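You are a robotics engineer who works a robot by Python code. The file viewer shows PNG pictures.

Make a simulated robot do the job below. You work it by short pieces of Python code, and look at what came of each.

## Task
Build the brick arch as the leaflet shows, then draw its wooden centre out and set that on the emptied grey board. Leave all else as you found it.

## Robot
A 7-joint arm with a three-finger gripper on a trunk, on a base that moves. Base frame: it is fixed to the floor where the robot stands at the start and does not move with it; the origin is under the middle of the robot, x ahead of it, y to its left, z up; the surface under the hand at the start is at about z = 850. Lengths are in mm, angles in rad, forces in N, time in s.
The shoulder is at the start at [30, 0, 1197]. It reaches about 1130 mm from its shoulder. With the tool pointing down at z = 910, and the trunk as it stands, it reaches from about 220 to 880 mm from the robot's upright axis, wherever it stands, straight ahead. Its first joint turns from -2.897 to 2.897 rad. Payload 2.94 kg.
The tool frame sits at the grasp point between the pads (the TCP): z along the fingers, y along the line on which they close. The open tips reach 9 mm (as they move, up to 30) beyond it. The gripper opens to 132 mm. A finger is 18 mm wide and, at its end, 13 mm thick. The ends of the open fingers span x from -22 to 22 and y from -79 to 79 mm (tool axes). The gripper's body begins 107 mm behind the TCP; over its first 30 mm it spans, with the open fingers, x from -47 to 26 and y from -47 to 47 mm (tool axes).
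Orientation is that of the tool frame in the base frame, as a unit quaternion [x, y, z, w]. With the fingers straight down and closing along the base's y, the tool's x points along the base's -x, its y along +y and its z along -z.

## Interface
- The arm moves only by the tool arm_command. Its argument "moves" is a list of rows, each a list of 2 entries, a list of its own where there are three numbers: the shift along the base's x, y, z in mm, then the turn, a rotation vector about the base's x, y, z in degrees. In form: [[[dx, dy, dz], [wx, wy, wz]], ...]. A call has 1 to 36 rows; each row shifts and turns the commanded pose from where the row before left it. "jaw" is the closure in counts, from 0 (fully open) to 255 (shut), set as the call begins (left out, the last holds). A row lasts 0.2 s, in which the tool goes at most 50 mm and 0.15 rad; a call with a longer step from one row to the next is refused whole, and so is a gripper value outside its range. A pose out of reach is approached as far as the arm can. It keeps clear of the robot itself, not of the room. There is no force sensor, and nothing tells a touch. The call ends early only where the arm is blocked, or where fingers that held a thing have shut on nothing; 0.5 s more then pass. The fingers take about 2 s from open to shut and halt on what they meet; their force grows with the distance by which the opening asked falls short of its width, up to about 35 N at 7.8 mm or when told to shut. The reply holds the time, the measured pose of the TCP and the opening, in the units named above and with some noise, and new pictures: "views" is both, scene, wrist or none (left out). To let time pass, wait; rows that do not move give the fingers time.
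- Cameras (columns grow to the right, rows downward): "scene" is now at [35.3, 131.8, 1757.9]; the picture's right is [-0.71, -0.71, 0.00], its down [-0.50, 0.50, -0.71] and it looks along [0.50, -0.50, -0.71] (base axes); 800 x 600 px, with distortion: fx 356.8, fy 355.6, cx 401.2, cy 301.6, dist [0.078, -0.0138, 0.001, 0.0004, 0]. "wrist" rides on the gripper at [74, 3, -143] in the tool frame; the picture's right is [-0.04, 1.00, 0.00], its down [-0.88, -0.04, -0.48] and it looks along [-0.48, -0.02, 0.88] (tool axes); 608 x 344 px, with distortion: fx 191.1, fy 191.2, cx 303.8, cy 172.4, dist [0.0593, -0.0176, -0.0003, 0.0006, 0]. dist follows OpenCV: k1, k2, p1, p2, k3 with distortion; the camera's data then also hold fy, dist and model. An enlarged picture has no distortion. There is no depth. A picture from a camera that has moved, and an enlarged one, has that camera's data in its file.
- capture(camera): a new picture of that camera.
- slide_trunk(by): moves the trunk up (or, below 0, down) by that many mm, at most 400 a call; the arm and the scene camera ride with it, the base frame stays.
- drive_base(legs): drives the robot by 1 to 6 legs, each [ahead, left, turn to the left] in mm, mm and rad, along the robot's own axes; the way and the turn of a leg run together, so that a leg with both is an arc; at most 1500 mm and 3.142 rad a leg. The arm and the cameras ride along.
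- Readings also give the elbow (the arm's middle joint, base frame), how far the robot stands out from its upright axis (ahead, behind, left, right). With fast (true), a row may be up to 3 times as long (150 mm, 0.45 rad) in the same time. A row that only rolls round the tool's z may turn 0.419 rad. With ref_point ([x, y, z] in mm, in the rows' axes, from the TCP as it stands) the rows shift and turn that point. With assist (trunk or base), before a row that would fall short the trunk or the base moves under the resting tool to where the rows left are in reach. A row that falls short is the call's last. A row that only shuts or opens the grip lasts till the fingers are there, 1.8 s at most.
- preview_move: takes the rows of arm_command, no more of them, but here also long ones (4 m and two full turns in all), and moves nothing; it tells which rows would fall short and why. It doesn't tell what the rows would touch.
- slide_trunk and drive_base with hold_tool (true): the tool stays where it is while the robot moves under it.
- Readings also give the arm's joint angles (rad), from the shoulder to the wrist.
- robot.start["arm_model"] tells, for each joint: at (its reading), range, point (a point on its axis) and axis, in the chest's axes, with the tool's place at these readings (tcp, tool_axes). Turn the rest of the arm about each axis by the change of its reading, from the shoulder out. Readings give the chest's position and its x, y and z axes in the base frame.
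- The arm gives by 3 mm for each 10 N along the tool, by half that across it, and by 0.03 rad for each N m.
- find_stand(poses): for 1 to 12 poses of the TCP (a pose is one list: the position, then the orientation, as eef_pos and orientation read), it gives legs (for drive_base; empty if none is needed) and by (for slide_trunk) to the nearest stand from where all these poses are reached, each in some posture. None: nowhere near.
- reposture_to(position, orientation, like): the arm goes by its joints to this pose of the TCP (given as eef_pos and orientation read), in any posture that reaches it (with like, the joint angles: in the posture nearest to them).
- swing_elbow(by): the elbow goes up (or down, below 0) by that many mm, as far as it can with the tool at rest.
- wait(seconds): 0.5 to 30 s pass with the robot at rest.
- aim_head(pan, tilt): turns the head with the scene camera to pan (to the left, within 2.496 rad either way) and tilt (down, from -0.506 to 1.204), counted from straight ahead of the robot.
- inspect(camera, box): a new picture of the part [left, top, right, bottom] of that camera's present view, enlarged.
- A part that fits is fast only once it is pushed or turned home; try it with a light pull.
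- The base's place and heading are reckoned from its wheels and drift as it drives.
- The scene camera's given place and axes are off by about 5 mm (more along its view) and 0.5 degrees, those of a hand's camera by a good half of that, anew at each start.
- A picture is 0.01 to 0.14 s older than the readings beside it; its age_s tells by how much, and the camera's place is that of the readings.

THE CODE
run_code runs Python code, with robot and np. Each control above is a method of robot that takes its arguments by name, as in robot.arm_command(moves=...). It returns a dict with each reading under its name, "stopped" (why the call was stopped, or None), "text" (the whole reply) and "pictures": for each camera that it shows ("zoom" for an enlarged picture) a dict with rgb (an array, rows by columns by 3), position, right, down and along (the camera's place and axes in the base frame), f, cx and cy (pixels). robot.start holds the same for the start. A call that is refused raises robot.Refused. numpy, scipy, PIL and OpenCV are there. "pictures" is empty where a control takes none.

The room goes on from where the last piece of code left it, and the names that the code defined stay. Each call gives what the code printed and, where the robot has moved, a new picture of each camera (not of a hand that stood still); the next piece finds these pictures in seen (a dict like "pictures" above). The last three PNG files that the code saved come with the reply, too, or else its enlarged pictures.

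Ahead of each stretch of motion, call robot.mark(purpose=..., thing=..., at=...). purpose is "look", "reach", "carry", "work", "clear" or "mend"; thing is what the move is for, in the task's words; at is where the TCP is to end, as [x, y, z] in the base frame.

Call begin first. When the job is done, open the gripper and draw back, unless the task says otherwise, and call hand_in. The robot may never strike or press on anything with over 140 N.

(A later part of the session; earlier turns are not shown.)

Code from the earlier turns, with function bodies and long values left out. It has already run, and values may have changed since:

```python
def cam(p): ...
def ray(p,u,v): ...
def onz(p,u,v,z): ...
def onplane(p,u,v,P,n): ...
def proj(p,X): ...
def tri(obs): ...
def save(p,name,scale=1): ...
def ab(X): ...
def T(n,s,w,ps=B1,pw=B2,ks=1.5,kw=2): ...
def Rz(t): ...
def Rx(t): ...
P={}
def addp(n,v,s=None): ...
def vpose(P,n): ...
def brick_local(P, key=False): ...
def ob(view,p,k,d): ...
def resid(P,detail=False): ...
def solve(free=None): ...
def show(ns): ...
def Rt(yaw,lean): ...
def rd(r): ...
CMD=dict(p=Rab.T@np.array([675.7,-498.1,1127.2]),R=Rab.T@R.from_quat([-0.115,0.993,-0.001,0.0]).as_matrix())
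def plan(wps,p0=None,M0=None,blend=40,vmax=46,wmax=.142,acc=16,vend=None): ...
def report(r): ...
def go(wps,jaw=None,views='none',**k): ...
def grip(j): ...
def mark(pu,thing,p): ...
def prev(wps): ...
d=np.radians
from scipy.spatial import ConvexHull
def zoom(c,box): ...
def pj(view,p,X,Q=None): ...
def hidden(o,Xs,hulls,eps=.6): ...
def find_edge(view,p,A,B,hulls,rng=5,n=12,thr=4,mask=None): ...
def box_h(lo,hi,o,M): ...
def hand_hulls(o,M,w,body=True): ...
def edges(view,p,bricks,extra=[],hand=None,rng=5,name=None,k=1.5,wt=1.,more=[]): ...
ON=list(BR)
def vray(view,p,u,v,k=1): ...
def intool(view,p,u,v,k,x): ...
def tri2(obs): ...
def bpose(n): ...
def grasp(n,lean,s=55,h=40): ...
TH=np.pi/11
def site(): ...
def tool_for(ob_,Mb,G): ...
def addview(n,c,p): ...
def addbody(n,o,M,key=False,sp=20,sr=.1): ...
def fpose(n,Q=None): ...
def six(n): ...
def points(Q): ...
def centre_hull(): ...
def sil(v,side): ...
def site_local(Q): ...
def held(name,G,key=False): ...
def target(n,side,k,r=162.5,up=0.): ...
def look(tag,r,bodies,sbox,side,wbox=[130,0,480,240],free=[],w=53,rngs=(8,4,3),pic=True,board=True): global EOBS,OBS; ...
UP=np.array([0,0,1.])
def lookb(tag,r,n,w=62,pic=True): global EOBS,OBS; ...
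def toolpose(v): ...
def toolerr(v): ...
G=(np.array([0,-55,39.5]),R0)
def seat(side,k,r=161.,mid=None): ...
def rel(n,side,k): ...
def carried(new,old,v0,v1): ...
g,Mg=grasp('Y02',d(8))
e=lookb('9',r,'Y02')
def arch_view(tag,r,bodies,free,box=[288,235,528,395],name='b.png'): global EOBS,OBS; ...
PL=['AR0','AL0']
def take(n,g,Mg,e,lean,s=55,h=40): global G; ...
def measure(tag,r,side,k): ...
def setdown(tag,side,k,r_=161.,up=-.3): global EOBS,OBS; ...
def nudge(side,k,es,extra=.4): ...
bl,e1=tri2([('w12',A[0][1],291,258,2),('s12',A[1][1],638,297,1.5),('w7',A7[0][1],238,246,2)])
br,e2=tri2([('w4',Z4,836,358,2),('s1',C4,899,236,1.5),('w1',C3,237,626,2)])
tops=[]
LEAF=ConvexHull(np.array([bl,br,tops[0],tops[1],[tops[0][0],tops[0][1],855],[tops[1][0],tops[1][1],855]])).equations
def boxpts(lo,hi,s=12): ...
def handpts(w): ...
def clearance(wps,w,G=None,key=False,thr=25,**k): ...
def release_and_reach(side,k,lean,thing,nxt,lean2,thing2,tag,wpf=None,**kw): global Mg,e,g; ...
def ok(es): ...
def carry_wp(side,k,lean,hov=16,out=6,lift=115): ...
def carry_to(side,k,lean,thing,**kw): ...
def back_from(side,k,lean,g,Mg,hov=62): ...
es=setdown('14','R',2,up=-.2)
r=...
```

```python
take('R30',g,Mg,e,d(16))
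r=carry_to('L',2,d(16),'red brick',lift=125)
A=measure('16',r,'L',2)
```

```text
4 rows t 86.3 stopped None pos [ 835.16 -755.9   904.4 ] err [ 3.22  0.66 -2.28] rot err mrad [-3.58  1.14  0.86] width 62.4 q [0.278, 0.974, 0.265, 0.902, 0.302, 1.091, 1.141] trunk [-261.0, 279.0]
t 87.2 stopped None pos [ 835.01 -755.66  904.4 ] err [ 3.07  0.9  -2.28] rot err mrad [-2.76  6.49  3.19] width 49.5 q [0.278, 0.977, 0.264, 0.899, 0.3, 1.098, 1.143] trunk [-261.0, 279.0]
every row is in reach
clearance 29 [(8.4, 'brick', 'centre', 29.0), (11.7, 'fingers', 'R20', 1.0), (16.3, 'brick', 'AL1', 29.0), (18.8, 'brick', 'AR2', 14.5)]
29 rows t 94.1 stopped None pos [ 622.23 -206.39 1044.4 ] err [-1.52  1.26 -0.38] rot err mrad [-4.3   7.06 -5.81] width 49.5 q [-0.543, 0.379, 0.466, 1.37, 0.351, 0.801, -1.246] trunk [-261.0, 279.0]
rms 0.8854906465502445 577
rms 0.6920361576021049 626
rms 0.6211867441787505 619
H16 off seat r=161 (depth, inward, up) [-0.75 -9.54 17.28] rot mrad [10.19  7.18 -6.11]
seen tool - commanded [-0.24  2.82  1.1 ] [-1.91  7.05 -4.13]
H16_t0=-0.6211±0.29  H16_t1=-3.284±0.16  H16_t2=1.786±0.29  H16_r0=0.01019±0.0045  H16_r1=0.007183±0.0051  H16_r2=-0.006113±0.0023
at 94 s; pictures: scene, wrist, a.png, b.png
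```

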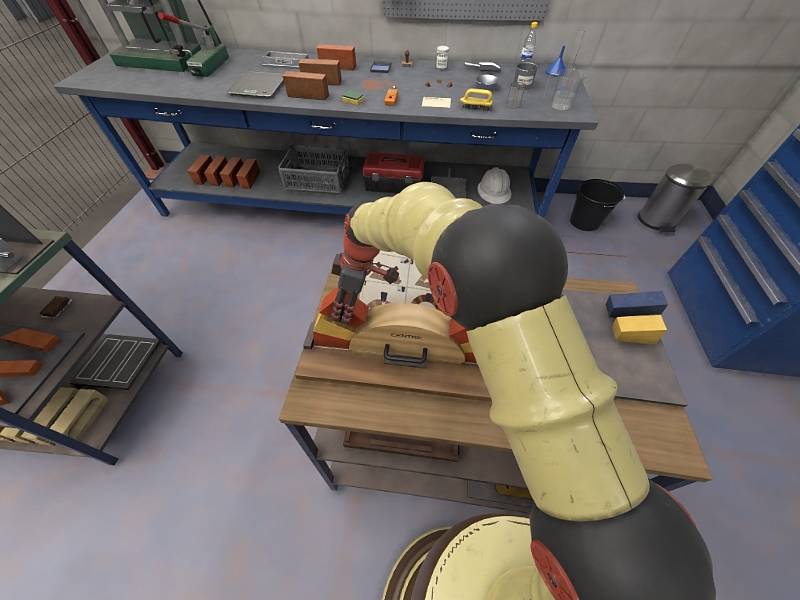

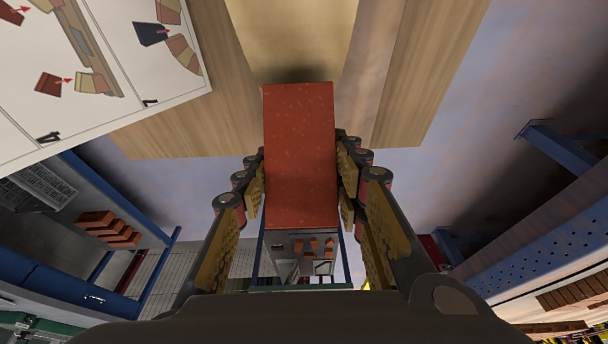

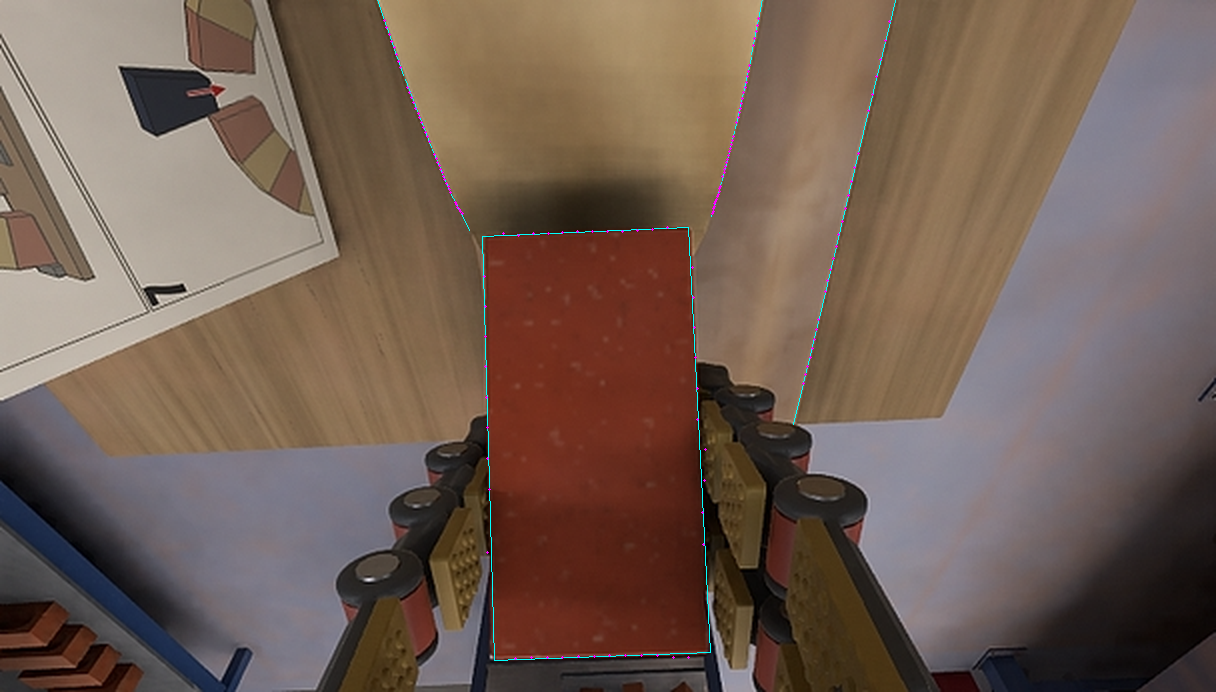

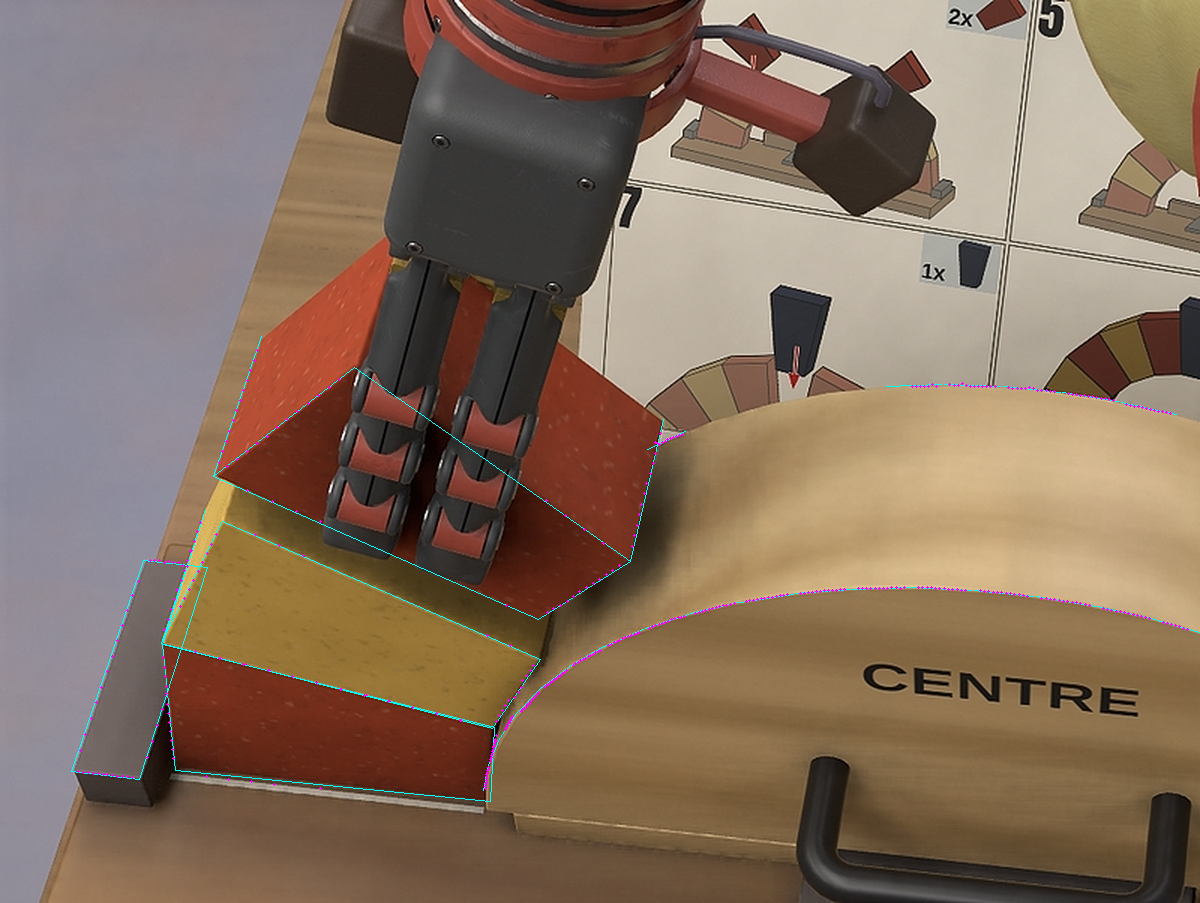

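```python
es=setdown('16','L',2,up=-.2)
for l in(10,15,20,25):
    g_,M_=grasp('Y22',d(l));print(l,prev(back_from('L',2,d(16),g_,M_)+[(g_,M_),(g_+UP*110,M_)]))
```

```text
4 rows t 95.2 stopped None pos [ 622.57 -206.26 1026.7 ] err [-0.44 -0.04  1.78] rot err mrad [-2.81 -5.14 -3.95] width 49.5 q [-0.543, 0.391, 0.485, 1.374, 0.368, 0.763, -1.276] trunk [-261.0, 279.0]
rms 0.5166824679267643 119
rms 0.2715248896050431 116
AL2 off seat r=161 (depth, inward, up) [-0.16 -0.63  2.16] rot mrad [ 3.08 10.22  3.57]
rms 0.8829537991366352 471
rms 0.6542150872971602 463
AL2 off seat r=161 (depth, inward, up) [-0.11 -0.15  1.66] rot mrad [4.07 9.65 4.21]
10 every row is in reach
15 every row is in reach
20 every row is in reach
25 every row is in reach
at 95 s; pictures: scene, wrist, d.png
```

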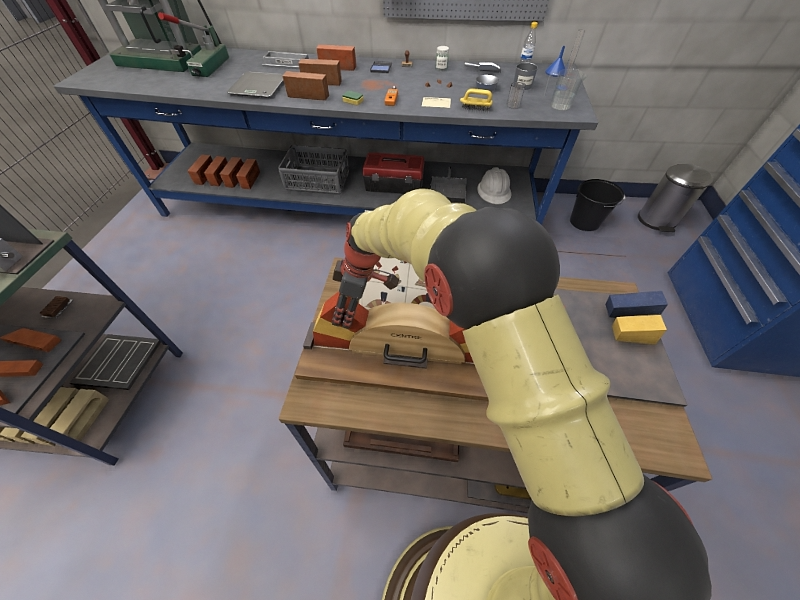

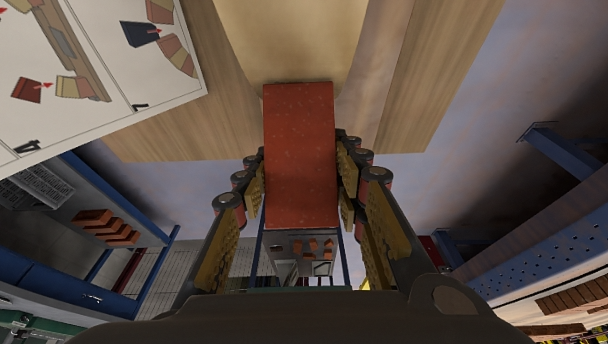

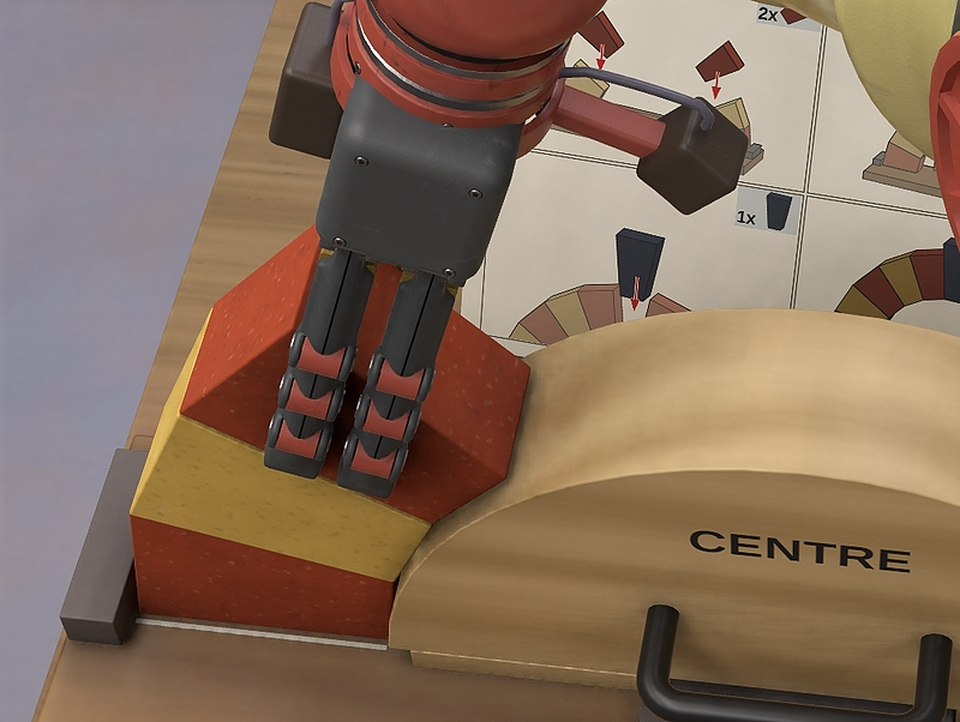

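```python
r=release_and_reach('L',2,d(16),'red brick','Y22',d(20),'yellow brick','17',s=57,h=41)
```

```text
every row is in reach
clearance 30 [(5.4, 'fingers', 'AL2', 0.0), (6.3, 'fingers', 'B32', 30.0), (6.3, 'fingers', 'Y22', 30.0), (11.0, 'fingers', 'AL1', 0.0), (13.4, 'fingers', 'AR2', 17.0)]
t 96.3 stopped None pos [ 624.26 -205.63 1025.  ] err [1.25 0.59 0.08] rot err mrad [-4.03 -3.59 -3.71] width 62.2 q [-0.543, 0.419, 0.436, 1.407, 0.37, 0.754, -1.281] trunk [-261.0, 279.0]
30 rows t 103.6 stopped None pos [  750.9  -1002.18   969.9 ] err [ 1.59 -0.06  0.75] rot err mrad [4.56 1.31 2.13] width 62.2 q [0.62, 1.08, 0.134, 0.733, 0.293, 1.403, 0.876] trunk [-261.0, 279.0]
rms 0.18350009226041303 86
rms 0.18441903563568623 86
rms 0.18421213515557475 86
seen tool - commanded [2.93 0.81 0.62] [5.2  0.45 1.81]
rms 0.868491496279553 941
rms 0.5027808411643793 930
rms 0.40837545430005956 930
AR2 off seat r=161 (depth, inward, up) [-0.74  0.27  0.  ] rot mrad [ 0.    0.   -0.33]
AL2 off seat r=161 (depth, inward, up) [-1.11  0.71 -0.  ] rot mrad [ 0.   -0.   -0.15]
at 104 s; pictures: scene, wrist, a.png, b.png, c.png
```

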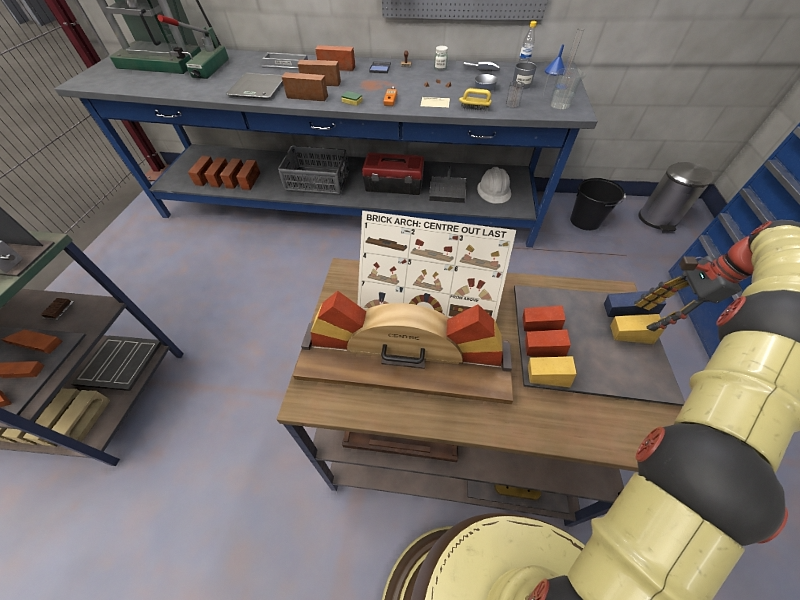

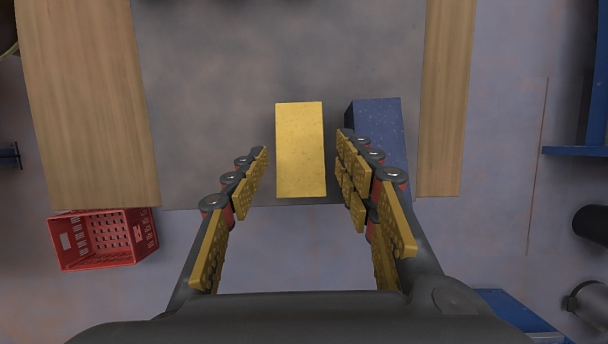

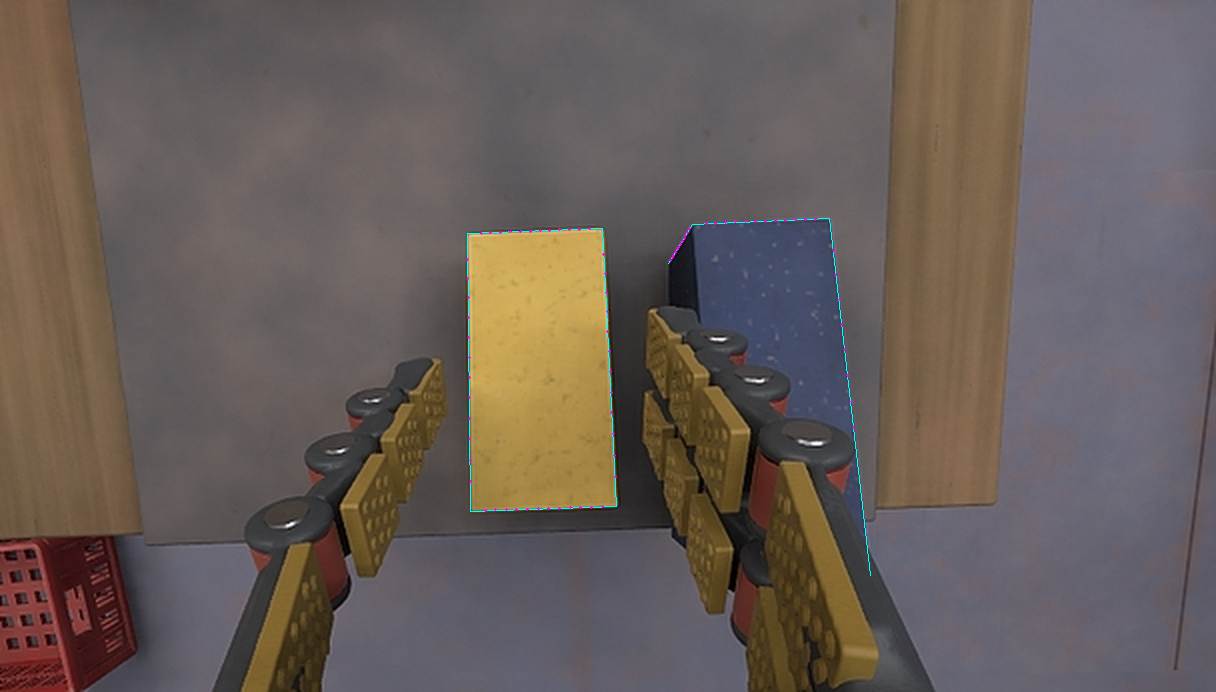

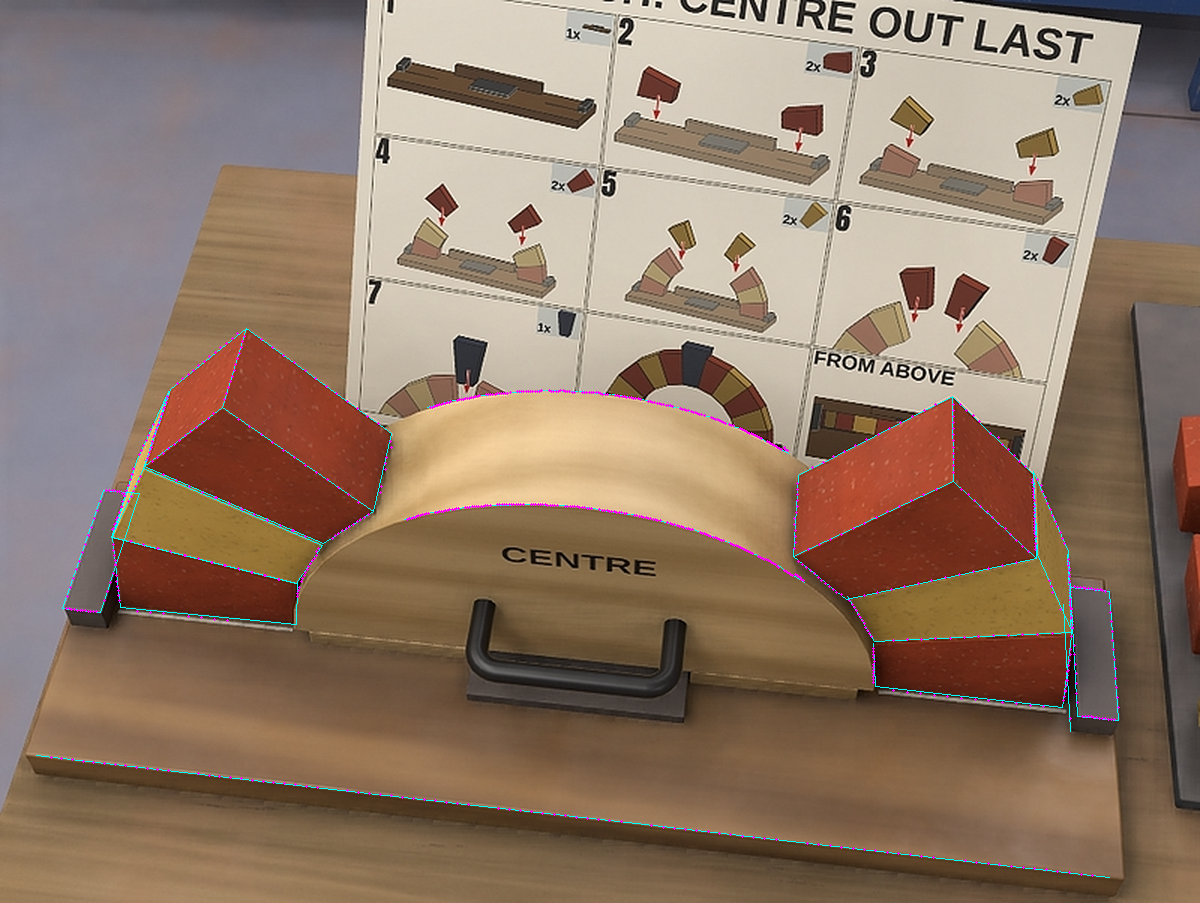

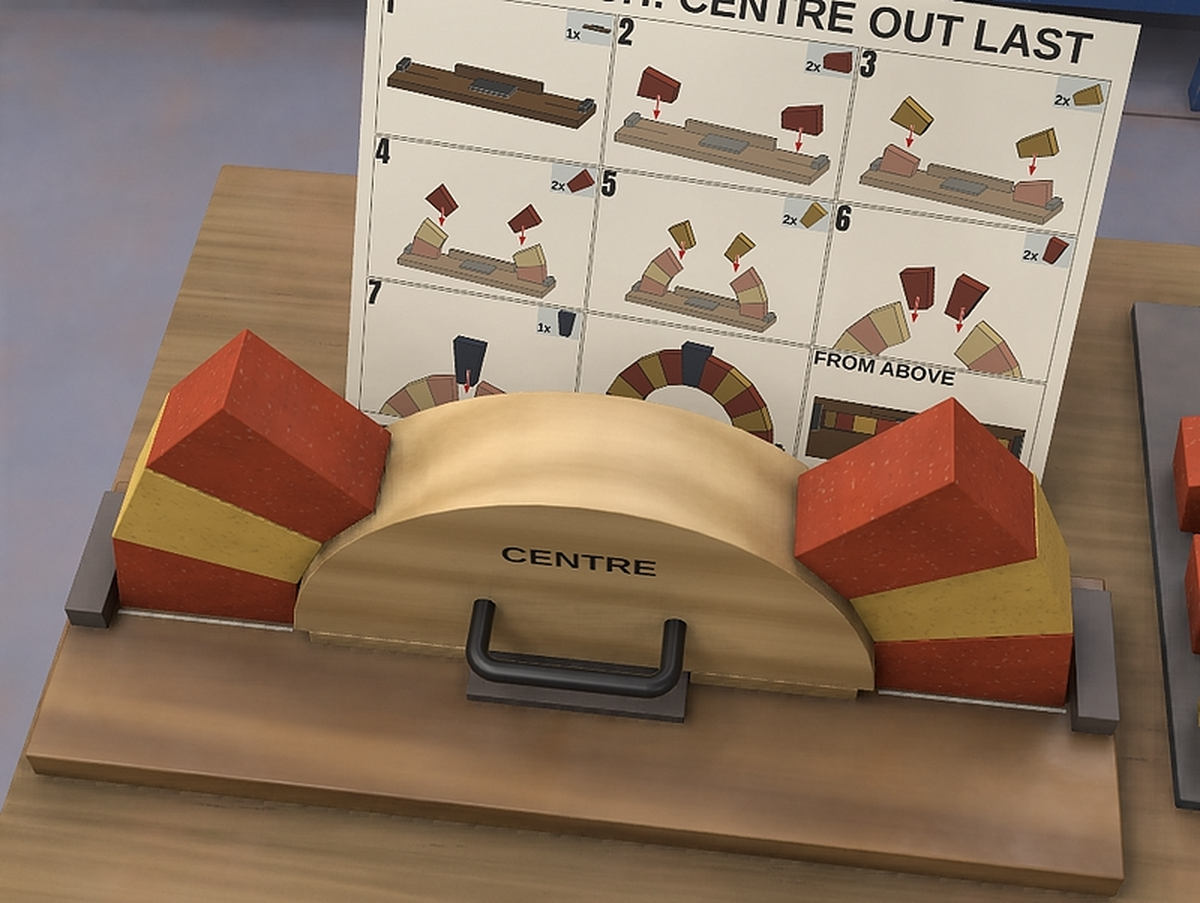

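```python
CMD['p']=CMD['p']+[1.5,.6,0];e=e-[1.5,.6,0];e[0]=3.2
take('Y22',g,Mg,e,d(20),s=57,h=41)
r=carry_to('R',3,d(20),'yellow brick',lift=110,out=8,hov=14)
A=measure('18',r,'R',3)
```

```text
4 rows t 104.8 stopped None pos [  746.84 -1004.62   906.7 ] err [-0.55 -2.5  -0.14] rot err mrad [ 4.23 -1.46  1.64] width 62.2 q [0.627, 1.131, 0.169, 0.733, 0.297, 1.325, 0.845] trunk [-261.0, 279.0]
t 105.7 stopped None pos [  748.48 -1002.85   908.1 ] err [ 1.09 -0.73  1.26] rot err mrad [ 5.23 -2.73 -0.17] width 49.6 q [0.627, 1.129, 0.169, 0.733, 0.298, 1.323, 0.843] trunk [-261.0, 279.0]
every row is in reach
clearance 19 [(-1.2, 'brick', 'AR2', 14.5), (9.9, 'brick', 'centre', 19.0), (13.1, 'fingers', 'B32', 0.0), (23.7, 'fingers', 'AR2', 15.0)]
Traceback (most recent call last):
  File "code38", line 4, in <module>
    r=carry_to('R',3,d(20),'yellow brick',lift=110,out=8,hov=14)
  File "code33", line 15, in carry_to
    c=clearance(wp,50,G,blend=25);assert all(x[0]>6 for x in c)
                                         ~~~^^^^^^^^^^^^^^^^^^^
AssertionError
at 106 s; pictures: scene, wrist
```

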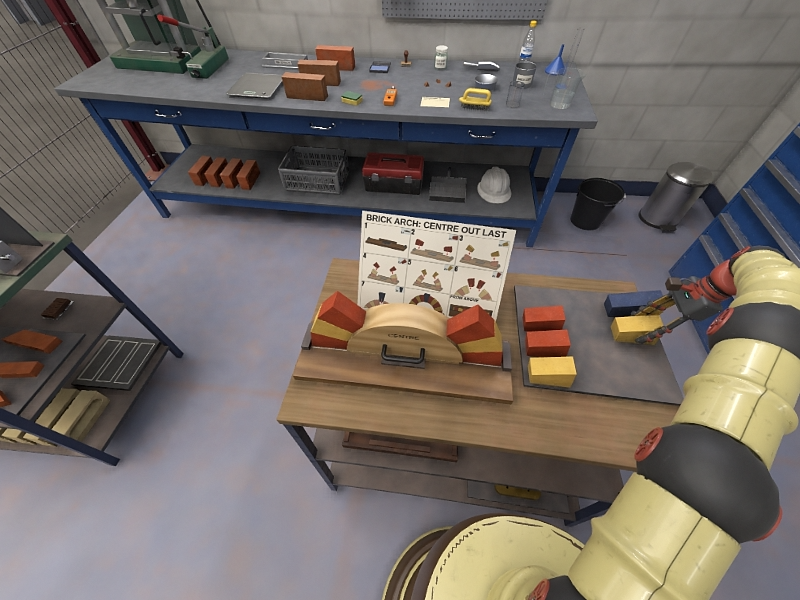

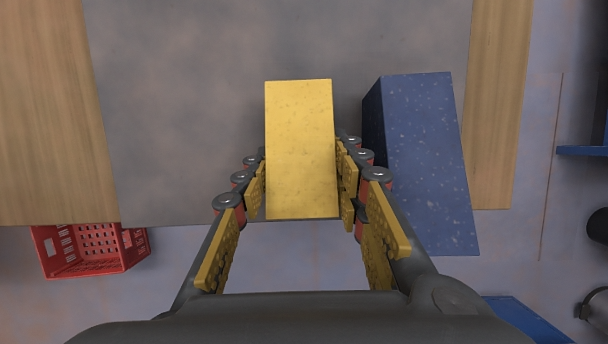

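```python
def carry_wp(side,k,lean,hov=14,out=8,lift=110):
    so,sM=seat(side,k);t,Mt=tool_for(so,sM,G)
    p=CMD['p'];y0=P['syaw'];l1=lean-k*TH;h=t+sM@np.array([0,-out,hov]);dirn=UP*.6+sM@np.array([0,-.4,0]);dirn/=np.linalg.norm(dirn)
    q=h+dirn*[0,0,0,100,115][k]
    if side=='R':
        wp=[(p+UP*lift,CMD['R']),((t[0]*.8+p[0]*.2,-660,q[2]-5),Rt(y0,.35*lean+.65*l1)),(q,Mt),(h+dirn*25,Mt),(h,Mt,25)]
    else:
        top=[0,0,0,1205,1235][k]
        wp=[(p+UP*lift,CMD['R']),((.75*620+.25*p[0],-650,top-35),Rt(y0+d(50),lean*.55)),((615,-470,top+5),Rt(y0+d(115),lean*.15+l1*.4)),(q,Rt(y0+d(176),l1)),(h+dirn*25,Mt),(h,Mt,25)]
    return wp,t,Mt
G=(np.array([0,-58,41.]),G[1])
c=clearance(carry_wp('R',3,d(20))[0],50,G,blend=25,thr=35)
if min(x[0] for x in c)>9:
    r=carry_to('R',3,d(20),'yellow brick')
    A=measure('18',r,'R',3)
```

```text
clearance 20 [(9.9, 'brick', 'centre', 20.0), (13.1, 'fingers', 'B32', 0.0), (14.4, 'brick', 'AR2', 20.0), (26.3, 'fingers', 'AR2', 20.0), (34.3, 'brick', 'B32', 1.0)]
every row is in reach
clearance 20 [(9.9, 'brick', 'centre', 20.0), (13.1, 'fingers', 'B32', 0.0), (14.4, 'brick', 'AR2', 20.0)]
20 rows t 111.0 stopped None pos [ 620.71 -470.39 1085.6 ] err [-1.56  0.87  0.41] rot err mrad [ 0.29  0.93 -0.71] width 49.6 q [-0.464, 0.321, 0.431, 1.487, -0.485, 1.187, 2.292] trunk [-261.0, 279.0]
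rms 0.7699308243073618 667
rms 0.628869761994245 678
rms 0.4858453185597866 660
H18 off seat r=161 (depth, inward, up) [ -0.24 -10.78  13.4 ] rot mrad [-6.32 -1.61 -0.21]
seen tool - commanded [ 0.32 -1.76  2.43] [-4.52  1.29  3.73]
H18_t0=-0.1937±0.21  H18_t1=-2.94±0.18  H18_t2=-0.9189±0.19  H18_r0=-0.006318±0.0019  H18_r1=-0.001609±0.0034  H18_r2=-0.0002099±0.0019
at 111 s; pictures: scene, wrist, a.png, b.png
```

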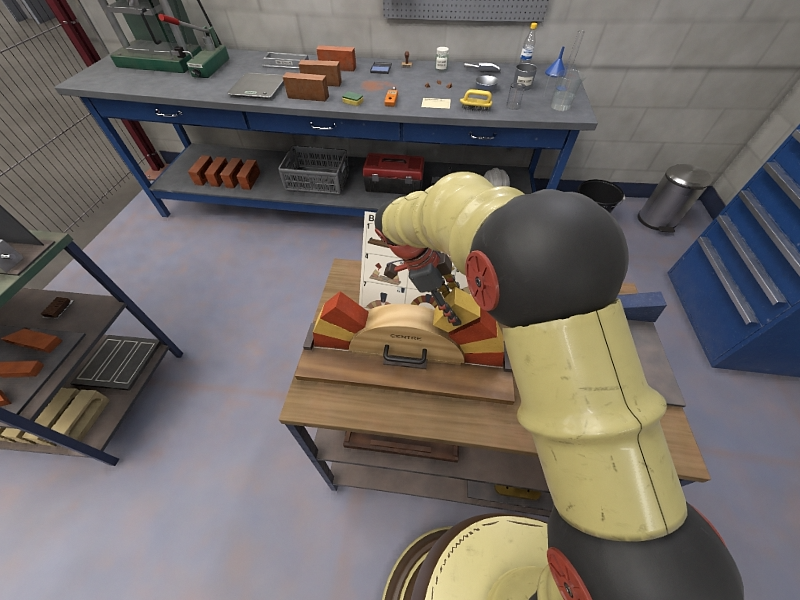

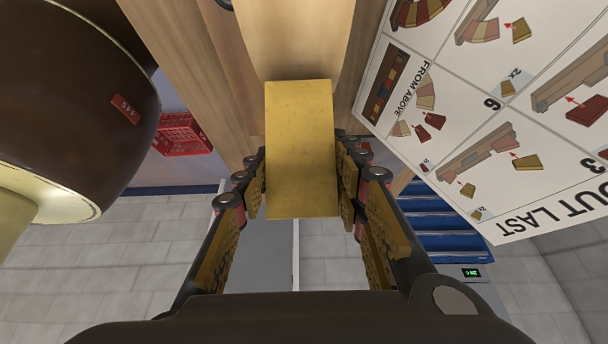

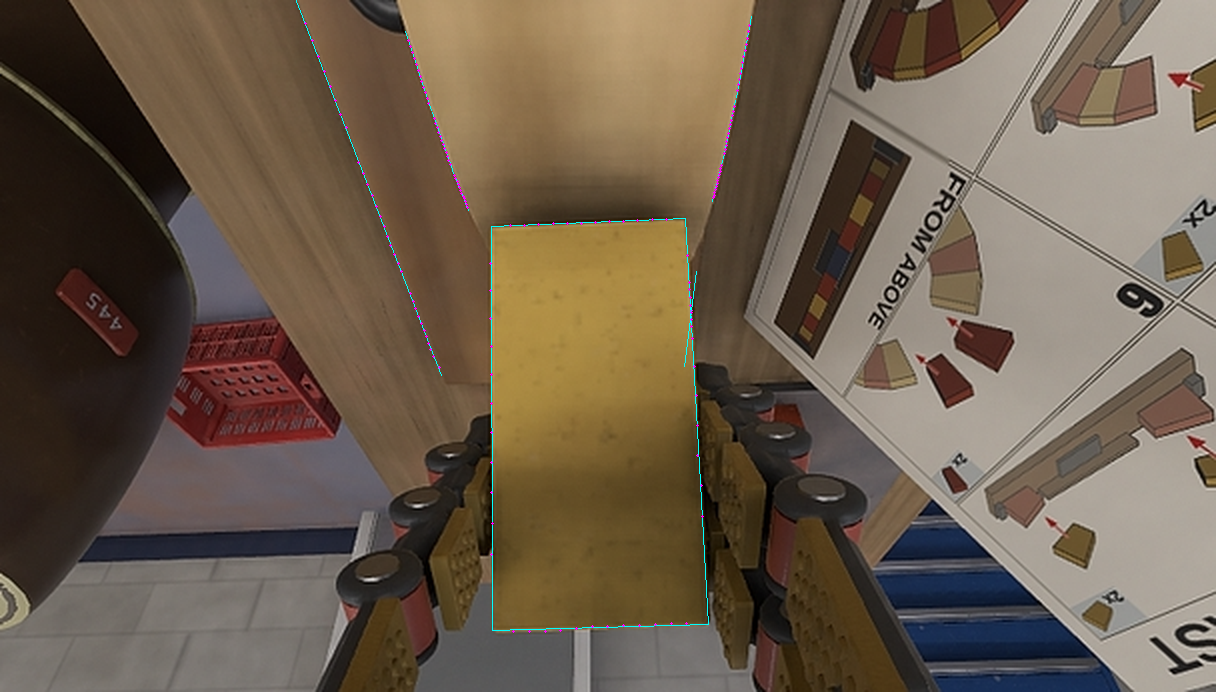

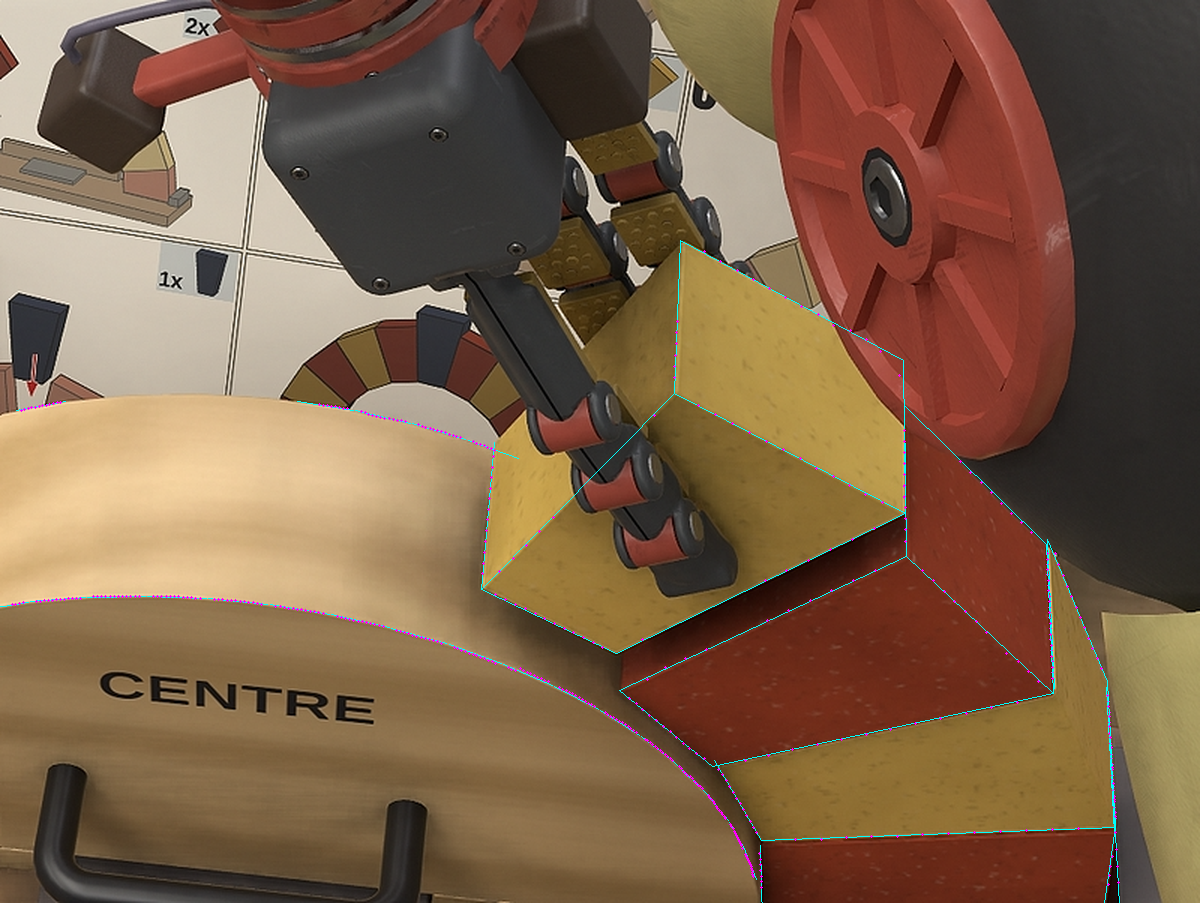

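```python
es=setdown('18','R',3,r_=160.8,up=0)
if ok(es): r=release_and_reach('R',3,d(20),'yellow brick','Y00',d(28),'yellow brick','19',s=59,h=41)
```

```text
4 rows t 112.0 stopped None pos [ 622.48 -473.79 1070.9 ] err [-0.02  0.41  2.79] rot err mrad [ 2.89 -3.96  3.9 ] width 49.6 q [-0.457, 0.332, 0.447, 1.491, -0.492, 1.154, 2.3] trunk [-261.0, 279.0]
rms 0.21784597898560845 110
rms 0.2722684376379363 115
AR3 off seat r=161 (depth, inward, up) [0.86 0.12 2.15] rot mrad [ 0.43 -4.72 -4.  ]
rms 1.0316931658507549 466
rms 0.6212173280865769 445
AR3 off seat r=161 (depth, inward, up) [ 1.21 -0.44  1.28] rot mrad [-1.08 -5.25 -3.35]
every row is in reach
clearance 14 [(5.4, 'fingers', 'AR3', 3.5), (6.2, 'fingers', 'R10', 14.0), (6.3, 'fingers', 'Y00', 14.0), (12.8, 'fingers', 'AR2', 0.0)]
t 113.1 stopped None pos [ 623.81 -475.13 1067.5 ] err [ 1.31 -0.93 -0.61] rot err mrad [ 0.41 -1.62  0.4 ] width 62.3 q [-0.457, 0.335, 0.449, 1.491, -0.492, 1.152, 2.304] trunk [-261.0, 279.0]
14 rows t 117.0 stopped None pos [ 585.31 -758.    970.4 ] err [-1.45  1.17  1.25] rot err mrad [ 3.25  2.18 -0.9 ] width 62.3 q [0.492, 0.372, 0.557, 1.552, 0.529, 0.976, 0.712] trunk [-261.0, 279.0]
rms 0.5335985122675162 178
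rms 0.3544879288487191 176
rms 0.3100953138307572 177
seen tool - commanded [-0.15  0.91  0.97] [4.35 1.13 0.41]
rms 0.9405685609023813 985
rms 0.5283727495295678 995
rms 0.444409603567453 970
AL2 off seat r=161 (depth, inward, up) [-1.22  0.85  0.  ] rot mrad [-0.   -0.   -0.71]
AR3 off seat r=161 (depth, inward, up) [ 2.47  0.64 -0.  ] rot mrad [-0.    0.   -2.65]
at 117 s; pictures: scene, wrist, a.png, b.png, c.png
```

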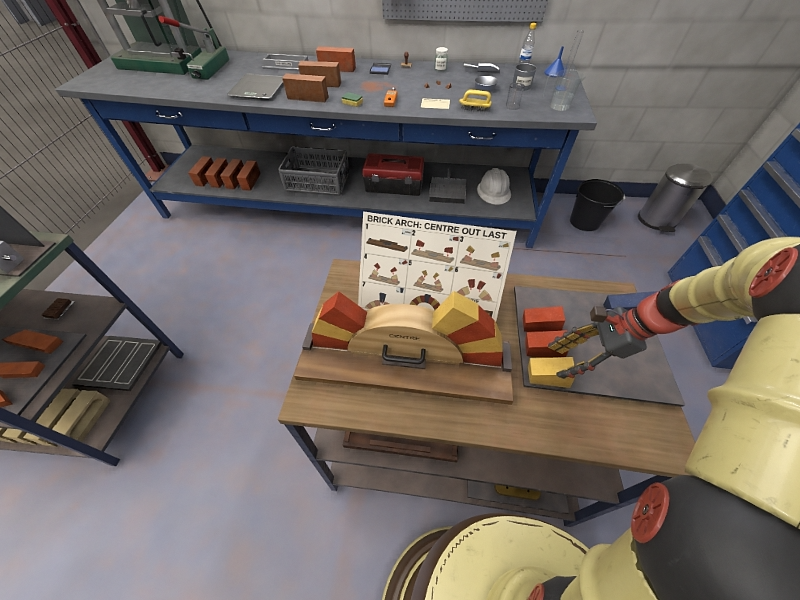

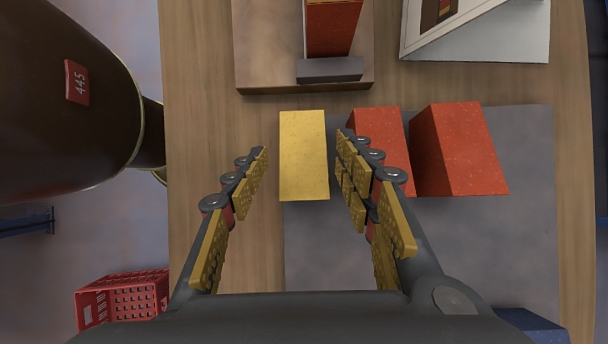

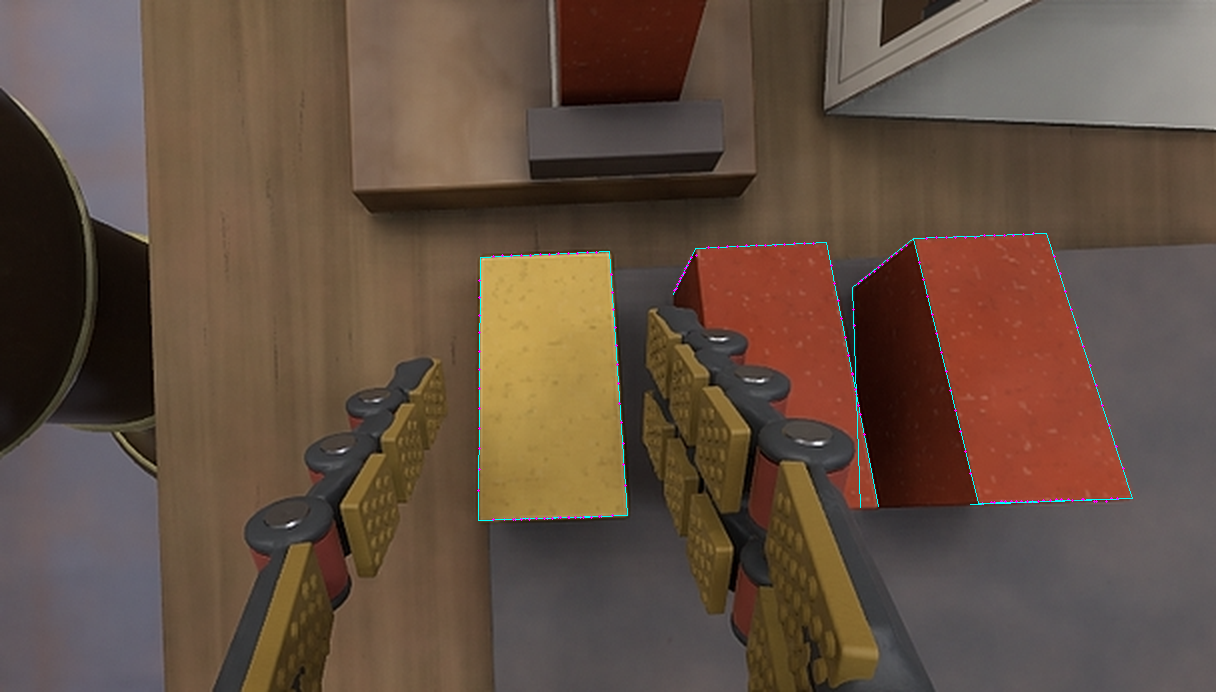

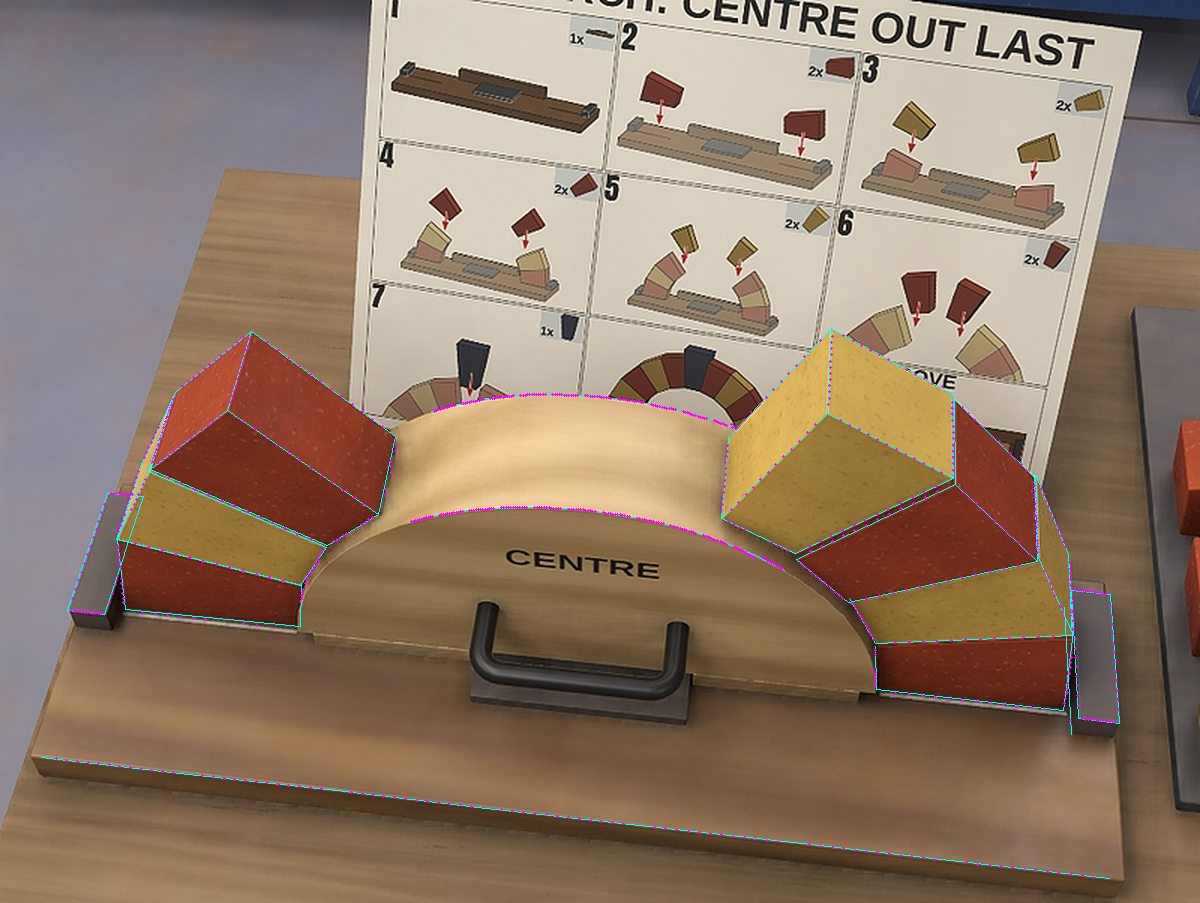

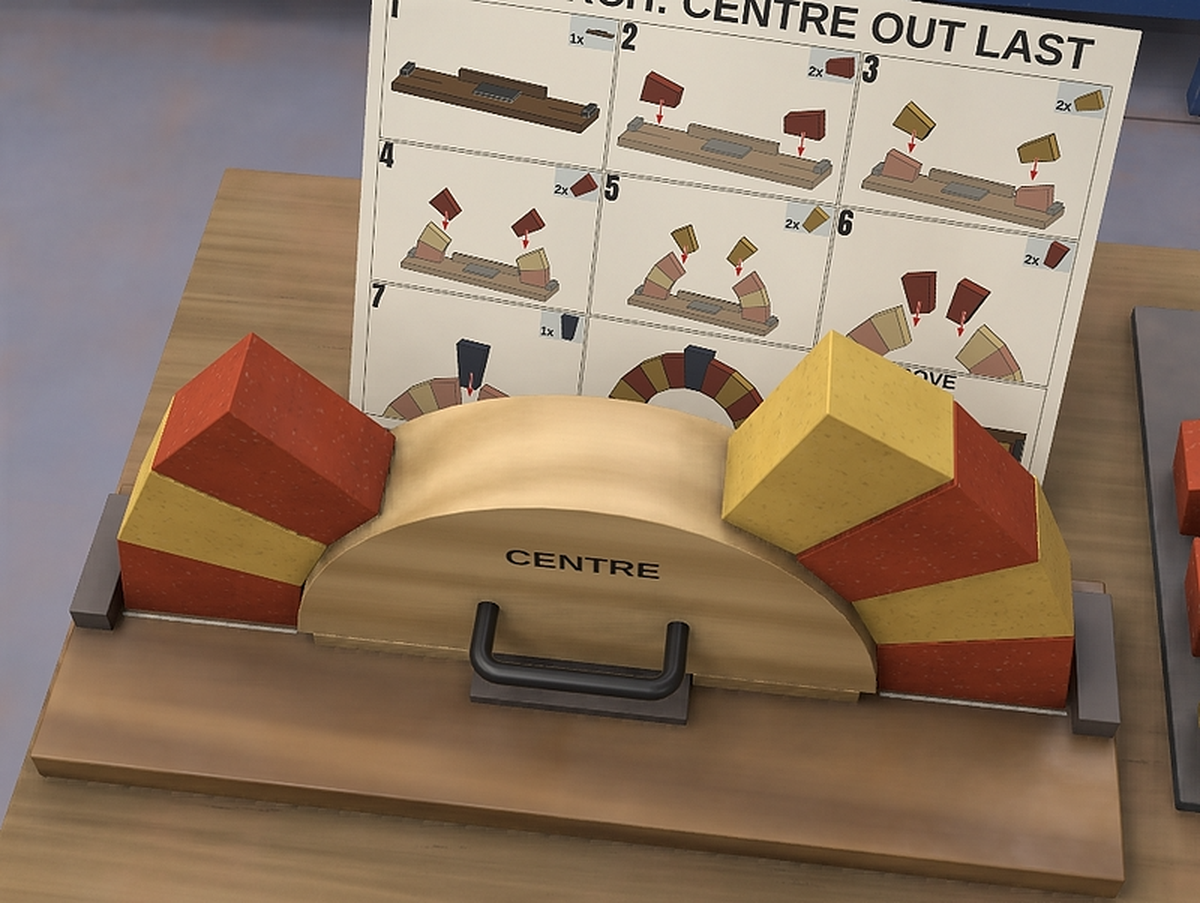

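```python
e[0]=1.0
take('Y00',g,Mg,e,d(28),s=59,h=41)
c=clearance(carry_wp('L',3,d(28),lift=130)[0],50,G,blend=25,thr=35)
if all(x[0]>20 for x in c if x[2][:2]=='AR'):
    r=carry_to('L',3,d(28),'yellow brick',lift=130)
    A=measure('20',r,'L',3)
```

```text
4 rows t 118.2 stopped None pos [ 582.53 -760.22  907.  ] err [-3.63 -1.05  0.33] rot err mrad [4.75 0.27 0.24] width 62.3 q [0.496, 0.463, 0.602, 1.513, 0.567, 0.894, 0.646] trunk [-261.0, 279.0]
t 119.4 stopped None pos [ 584.78 -759.82  907.7 ] err [-1.38 -0.65  1.03] rot err mrad [4.75 0.27 0.24] width 49.6 q [0.496, 0.463, 0.602, 1.513, 0.569, 0.894, 0.646] trunk [-261.0, 279.0]
clearance 30 [(9.9, 'brick', 'centre', 30.0), (12.8, 'fingers', 'R10', 0.0), (14.2, 'brick', 'AL2', 30.0), (16.3, 'brick', 'AR3', 20.0), (24.6, 'fingers', 'AL2', 30.0), (32.7, 'brick', 'R10', 3.5)]
at 119 s; pictures: scene, wrist
```

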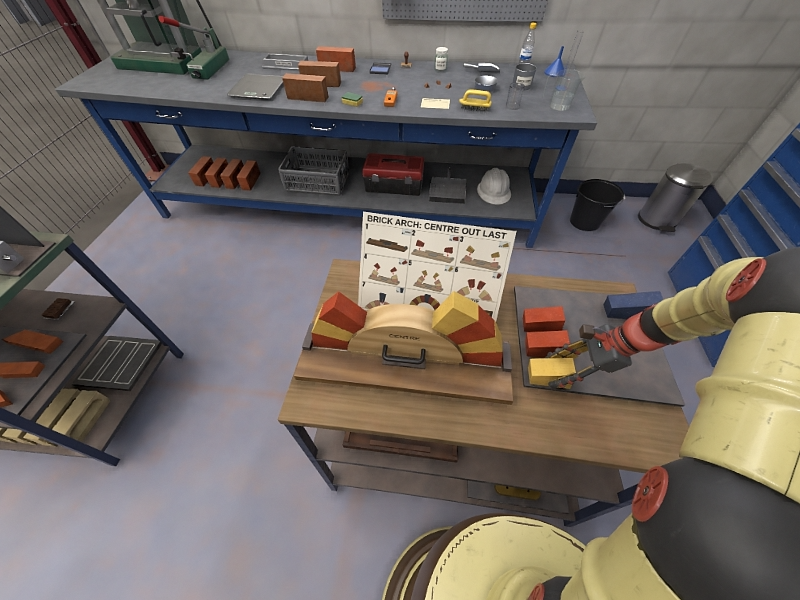

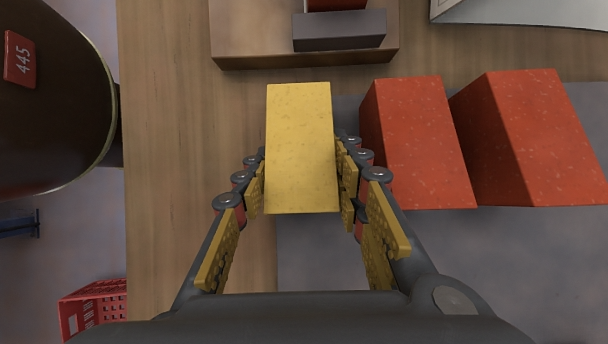

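```python
def carry_wp(side,k,lean,hov=14,out=8,lift=110):
    so,sM=seat(side,k);t,Mt=tool_for(so,sM,G)
    p=CMD['p'];y0=P['syaw'];l1=lean-k*TH;h=t+sM@np.array([0,-out,hov]);dirn=UP*.6+sM@np.array([0,-.4,0]);dirn/=np.linalg.norm(dirn)
    if k==4: dirn=sM@Rx(-TH/2)@np.array([0,-1.,0])
    q=h+dirn*[0,0,0,115,120][k]
    if side=='R':
        wp=[(p+UP*lift,CMD['R']),((t[0]*.8+p[0]*.2,-660,q[2]-5),Rt(y0,.35*lean+.65*l1)),(q,Mt),(h+dirn*25,Mt),(h,Mt,25)]
    else:
        top=[0,0,0,1225,1250][k]
        wp=[(p+UP*lift,CMD['R']),((.75*620+.25*p[0],-660,top-35),Rt(y0+d(55),lean*.55)),((615,-470,top+5),Rt(y0+d(120),lean*.15+l1*.4)),(q,Rt(y0+d(178),l1)),(h+dirn*45,Mt),(h,Mt,25)]
    return wp,t,Mt
MID=27.0
c=clearance(carry_wp('L',3,d(28),lift=130)[0],50,G,blend=25,thr=45)
if all(x[0]>20 for x in c if x[2][:2]=='AR'):
    r=carry_to('L',3,d(28),'yellow brick',lift=130)
    A=measure('20',r,'L',3)
```

```text
clearance 31 [(9.9, 'brick', 'centre', 31.0), (12.8, 'fingers', 'R10', 0.0), (14.2, 'brick', 'AL2', 31.0), (24.6, 'fingers', 'AL2', 31.0), (30.6, 'brick', 'AR3', 20.5), (32.7, 'brick', 'R10', 3.5), (40.1, 'body', 'R10', 0.0), (42.7, 'fingers', 'centre', 31.0)]
every row is in reach
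clearance 31 [(9.9, 'brick', 'centre', 31.0), (12.8, 'fingers', 'R10', 0.0), (14.2, 'brick', 'AL2', 31.0), (24.6, 'fingers', 'AL2', 31.0)]
31 rows t 126.9 stopped None pos [ 624.05 -257.86 1083.8 ] err [ 1.07 -0.95 -1.59] rot err mrad [0.89 8.5  0.76] width 49.6 q [-0.44, 0.251, 0.517, 1.436, 0.464, 0.827, -1.422] trunk [-261.0, 279.0]
rms 0.8772556413960335 736
rms 0.7349685656075968 750
rms 0.6339219853661844 735
H20 off seat r=161 (depth, inward, up) [-0.21 -7.78 13.7 ] rot mrad [-10.98   3.05  -3.06]
seen tool - commanded [-0.54  0.41 -0.22] [4.85 8.61 0.42]
H20_t0=-0.1356±0.28  H20_t1=-0.05955±0.24  H20_t2=-0.8469±0.22  H20_r0=-0.01098±0.0041  H20_r1=0.00305±0.0045  H20_r2=-0.003062±0.0022
at 127 s; pictures: scene, wrist, a.png, b.png
```

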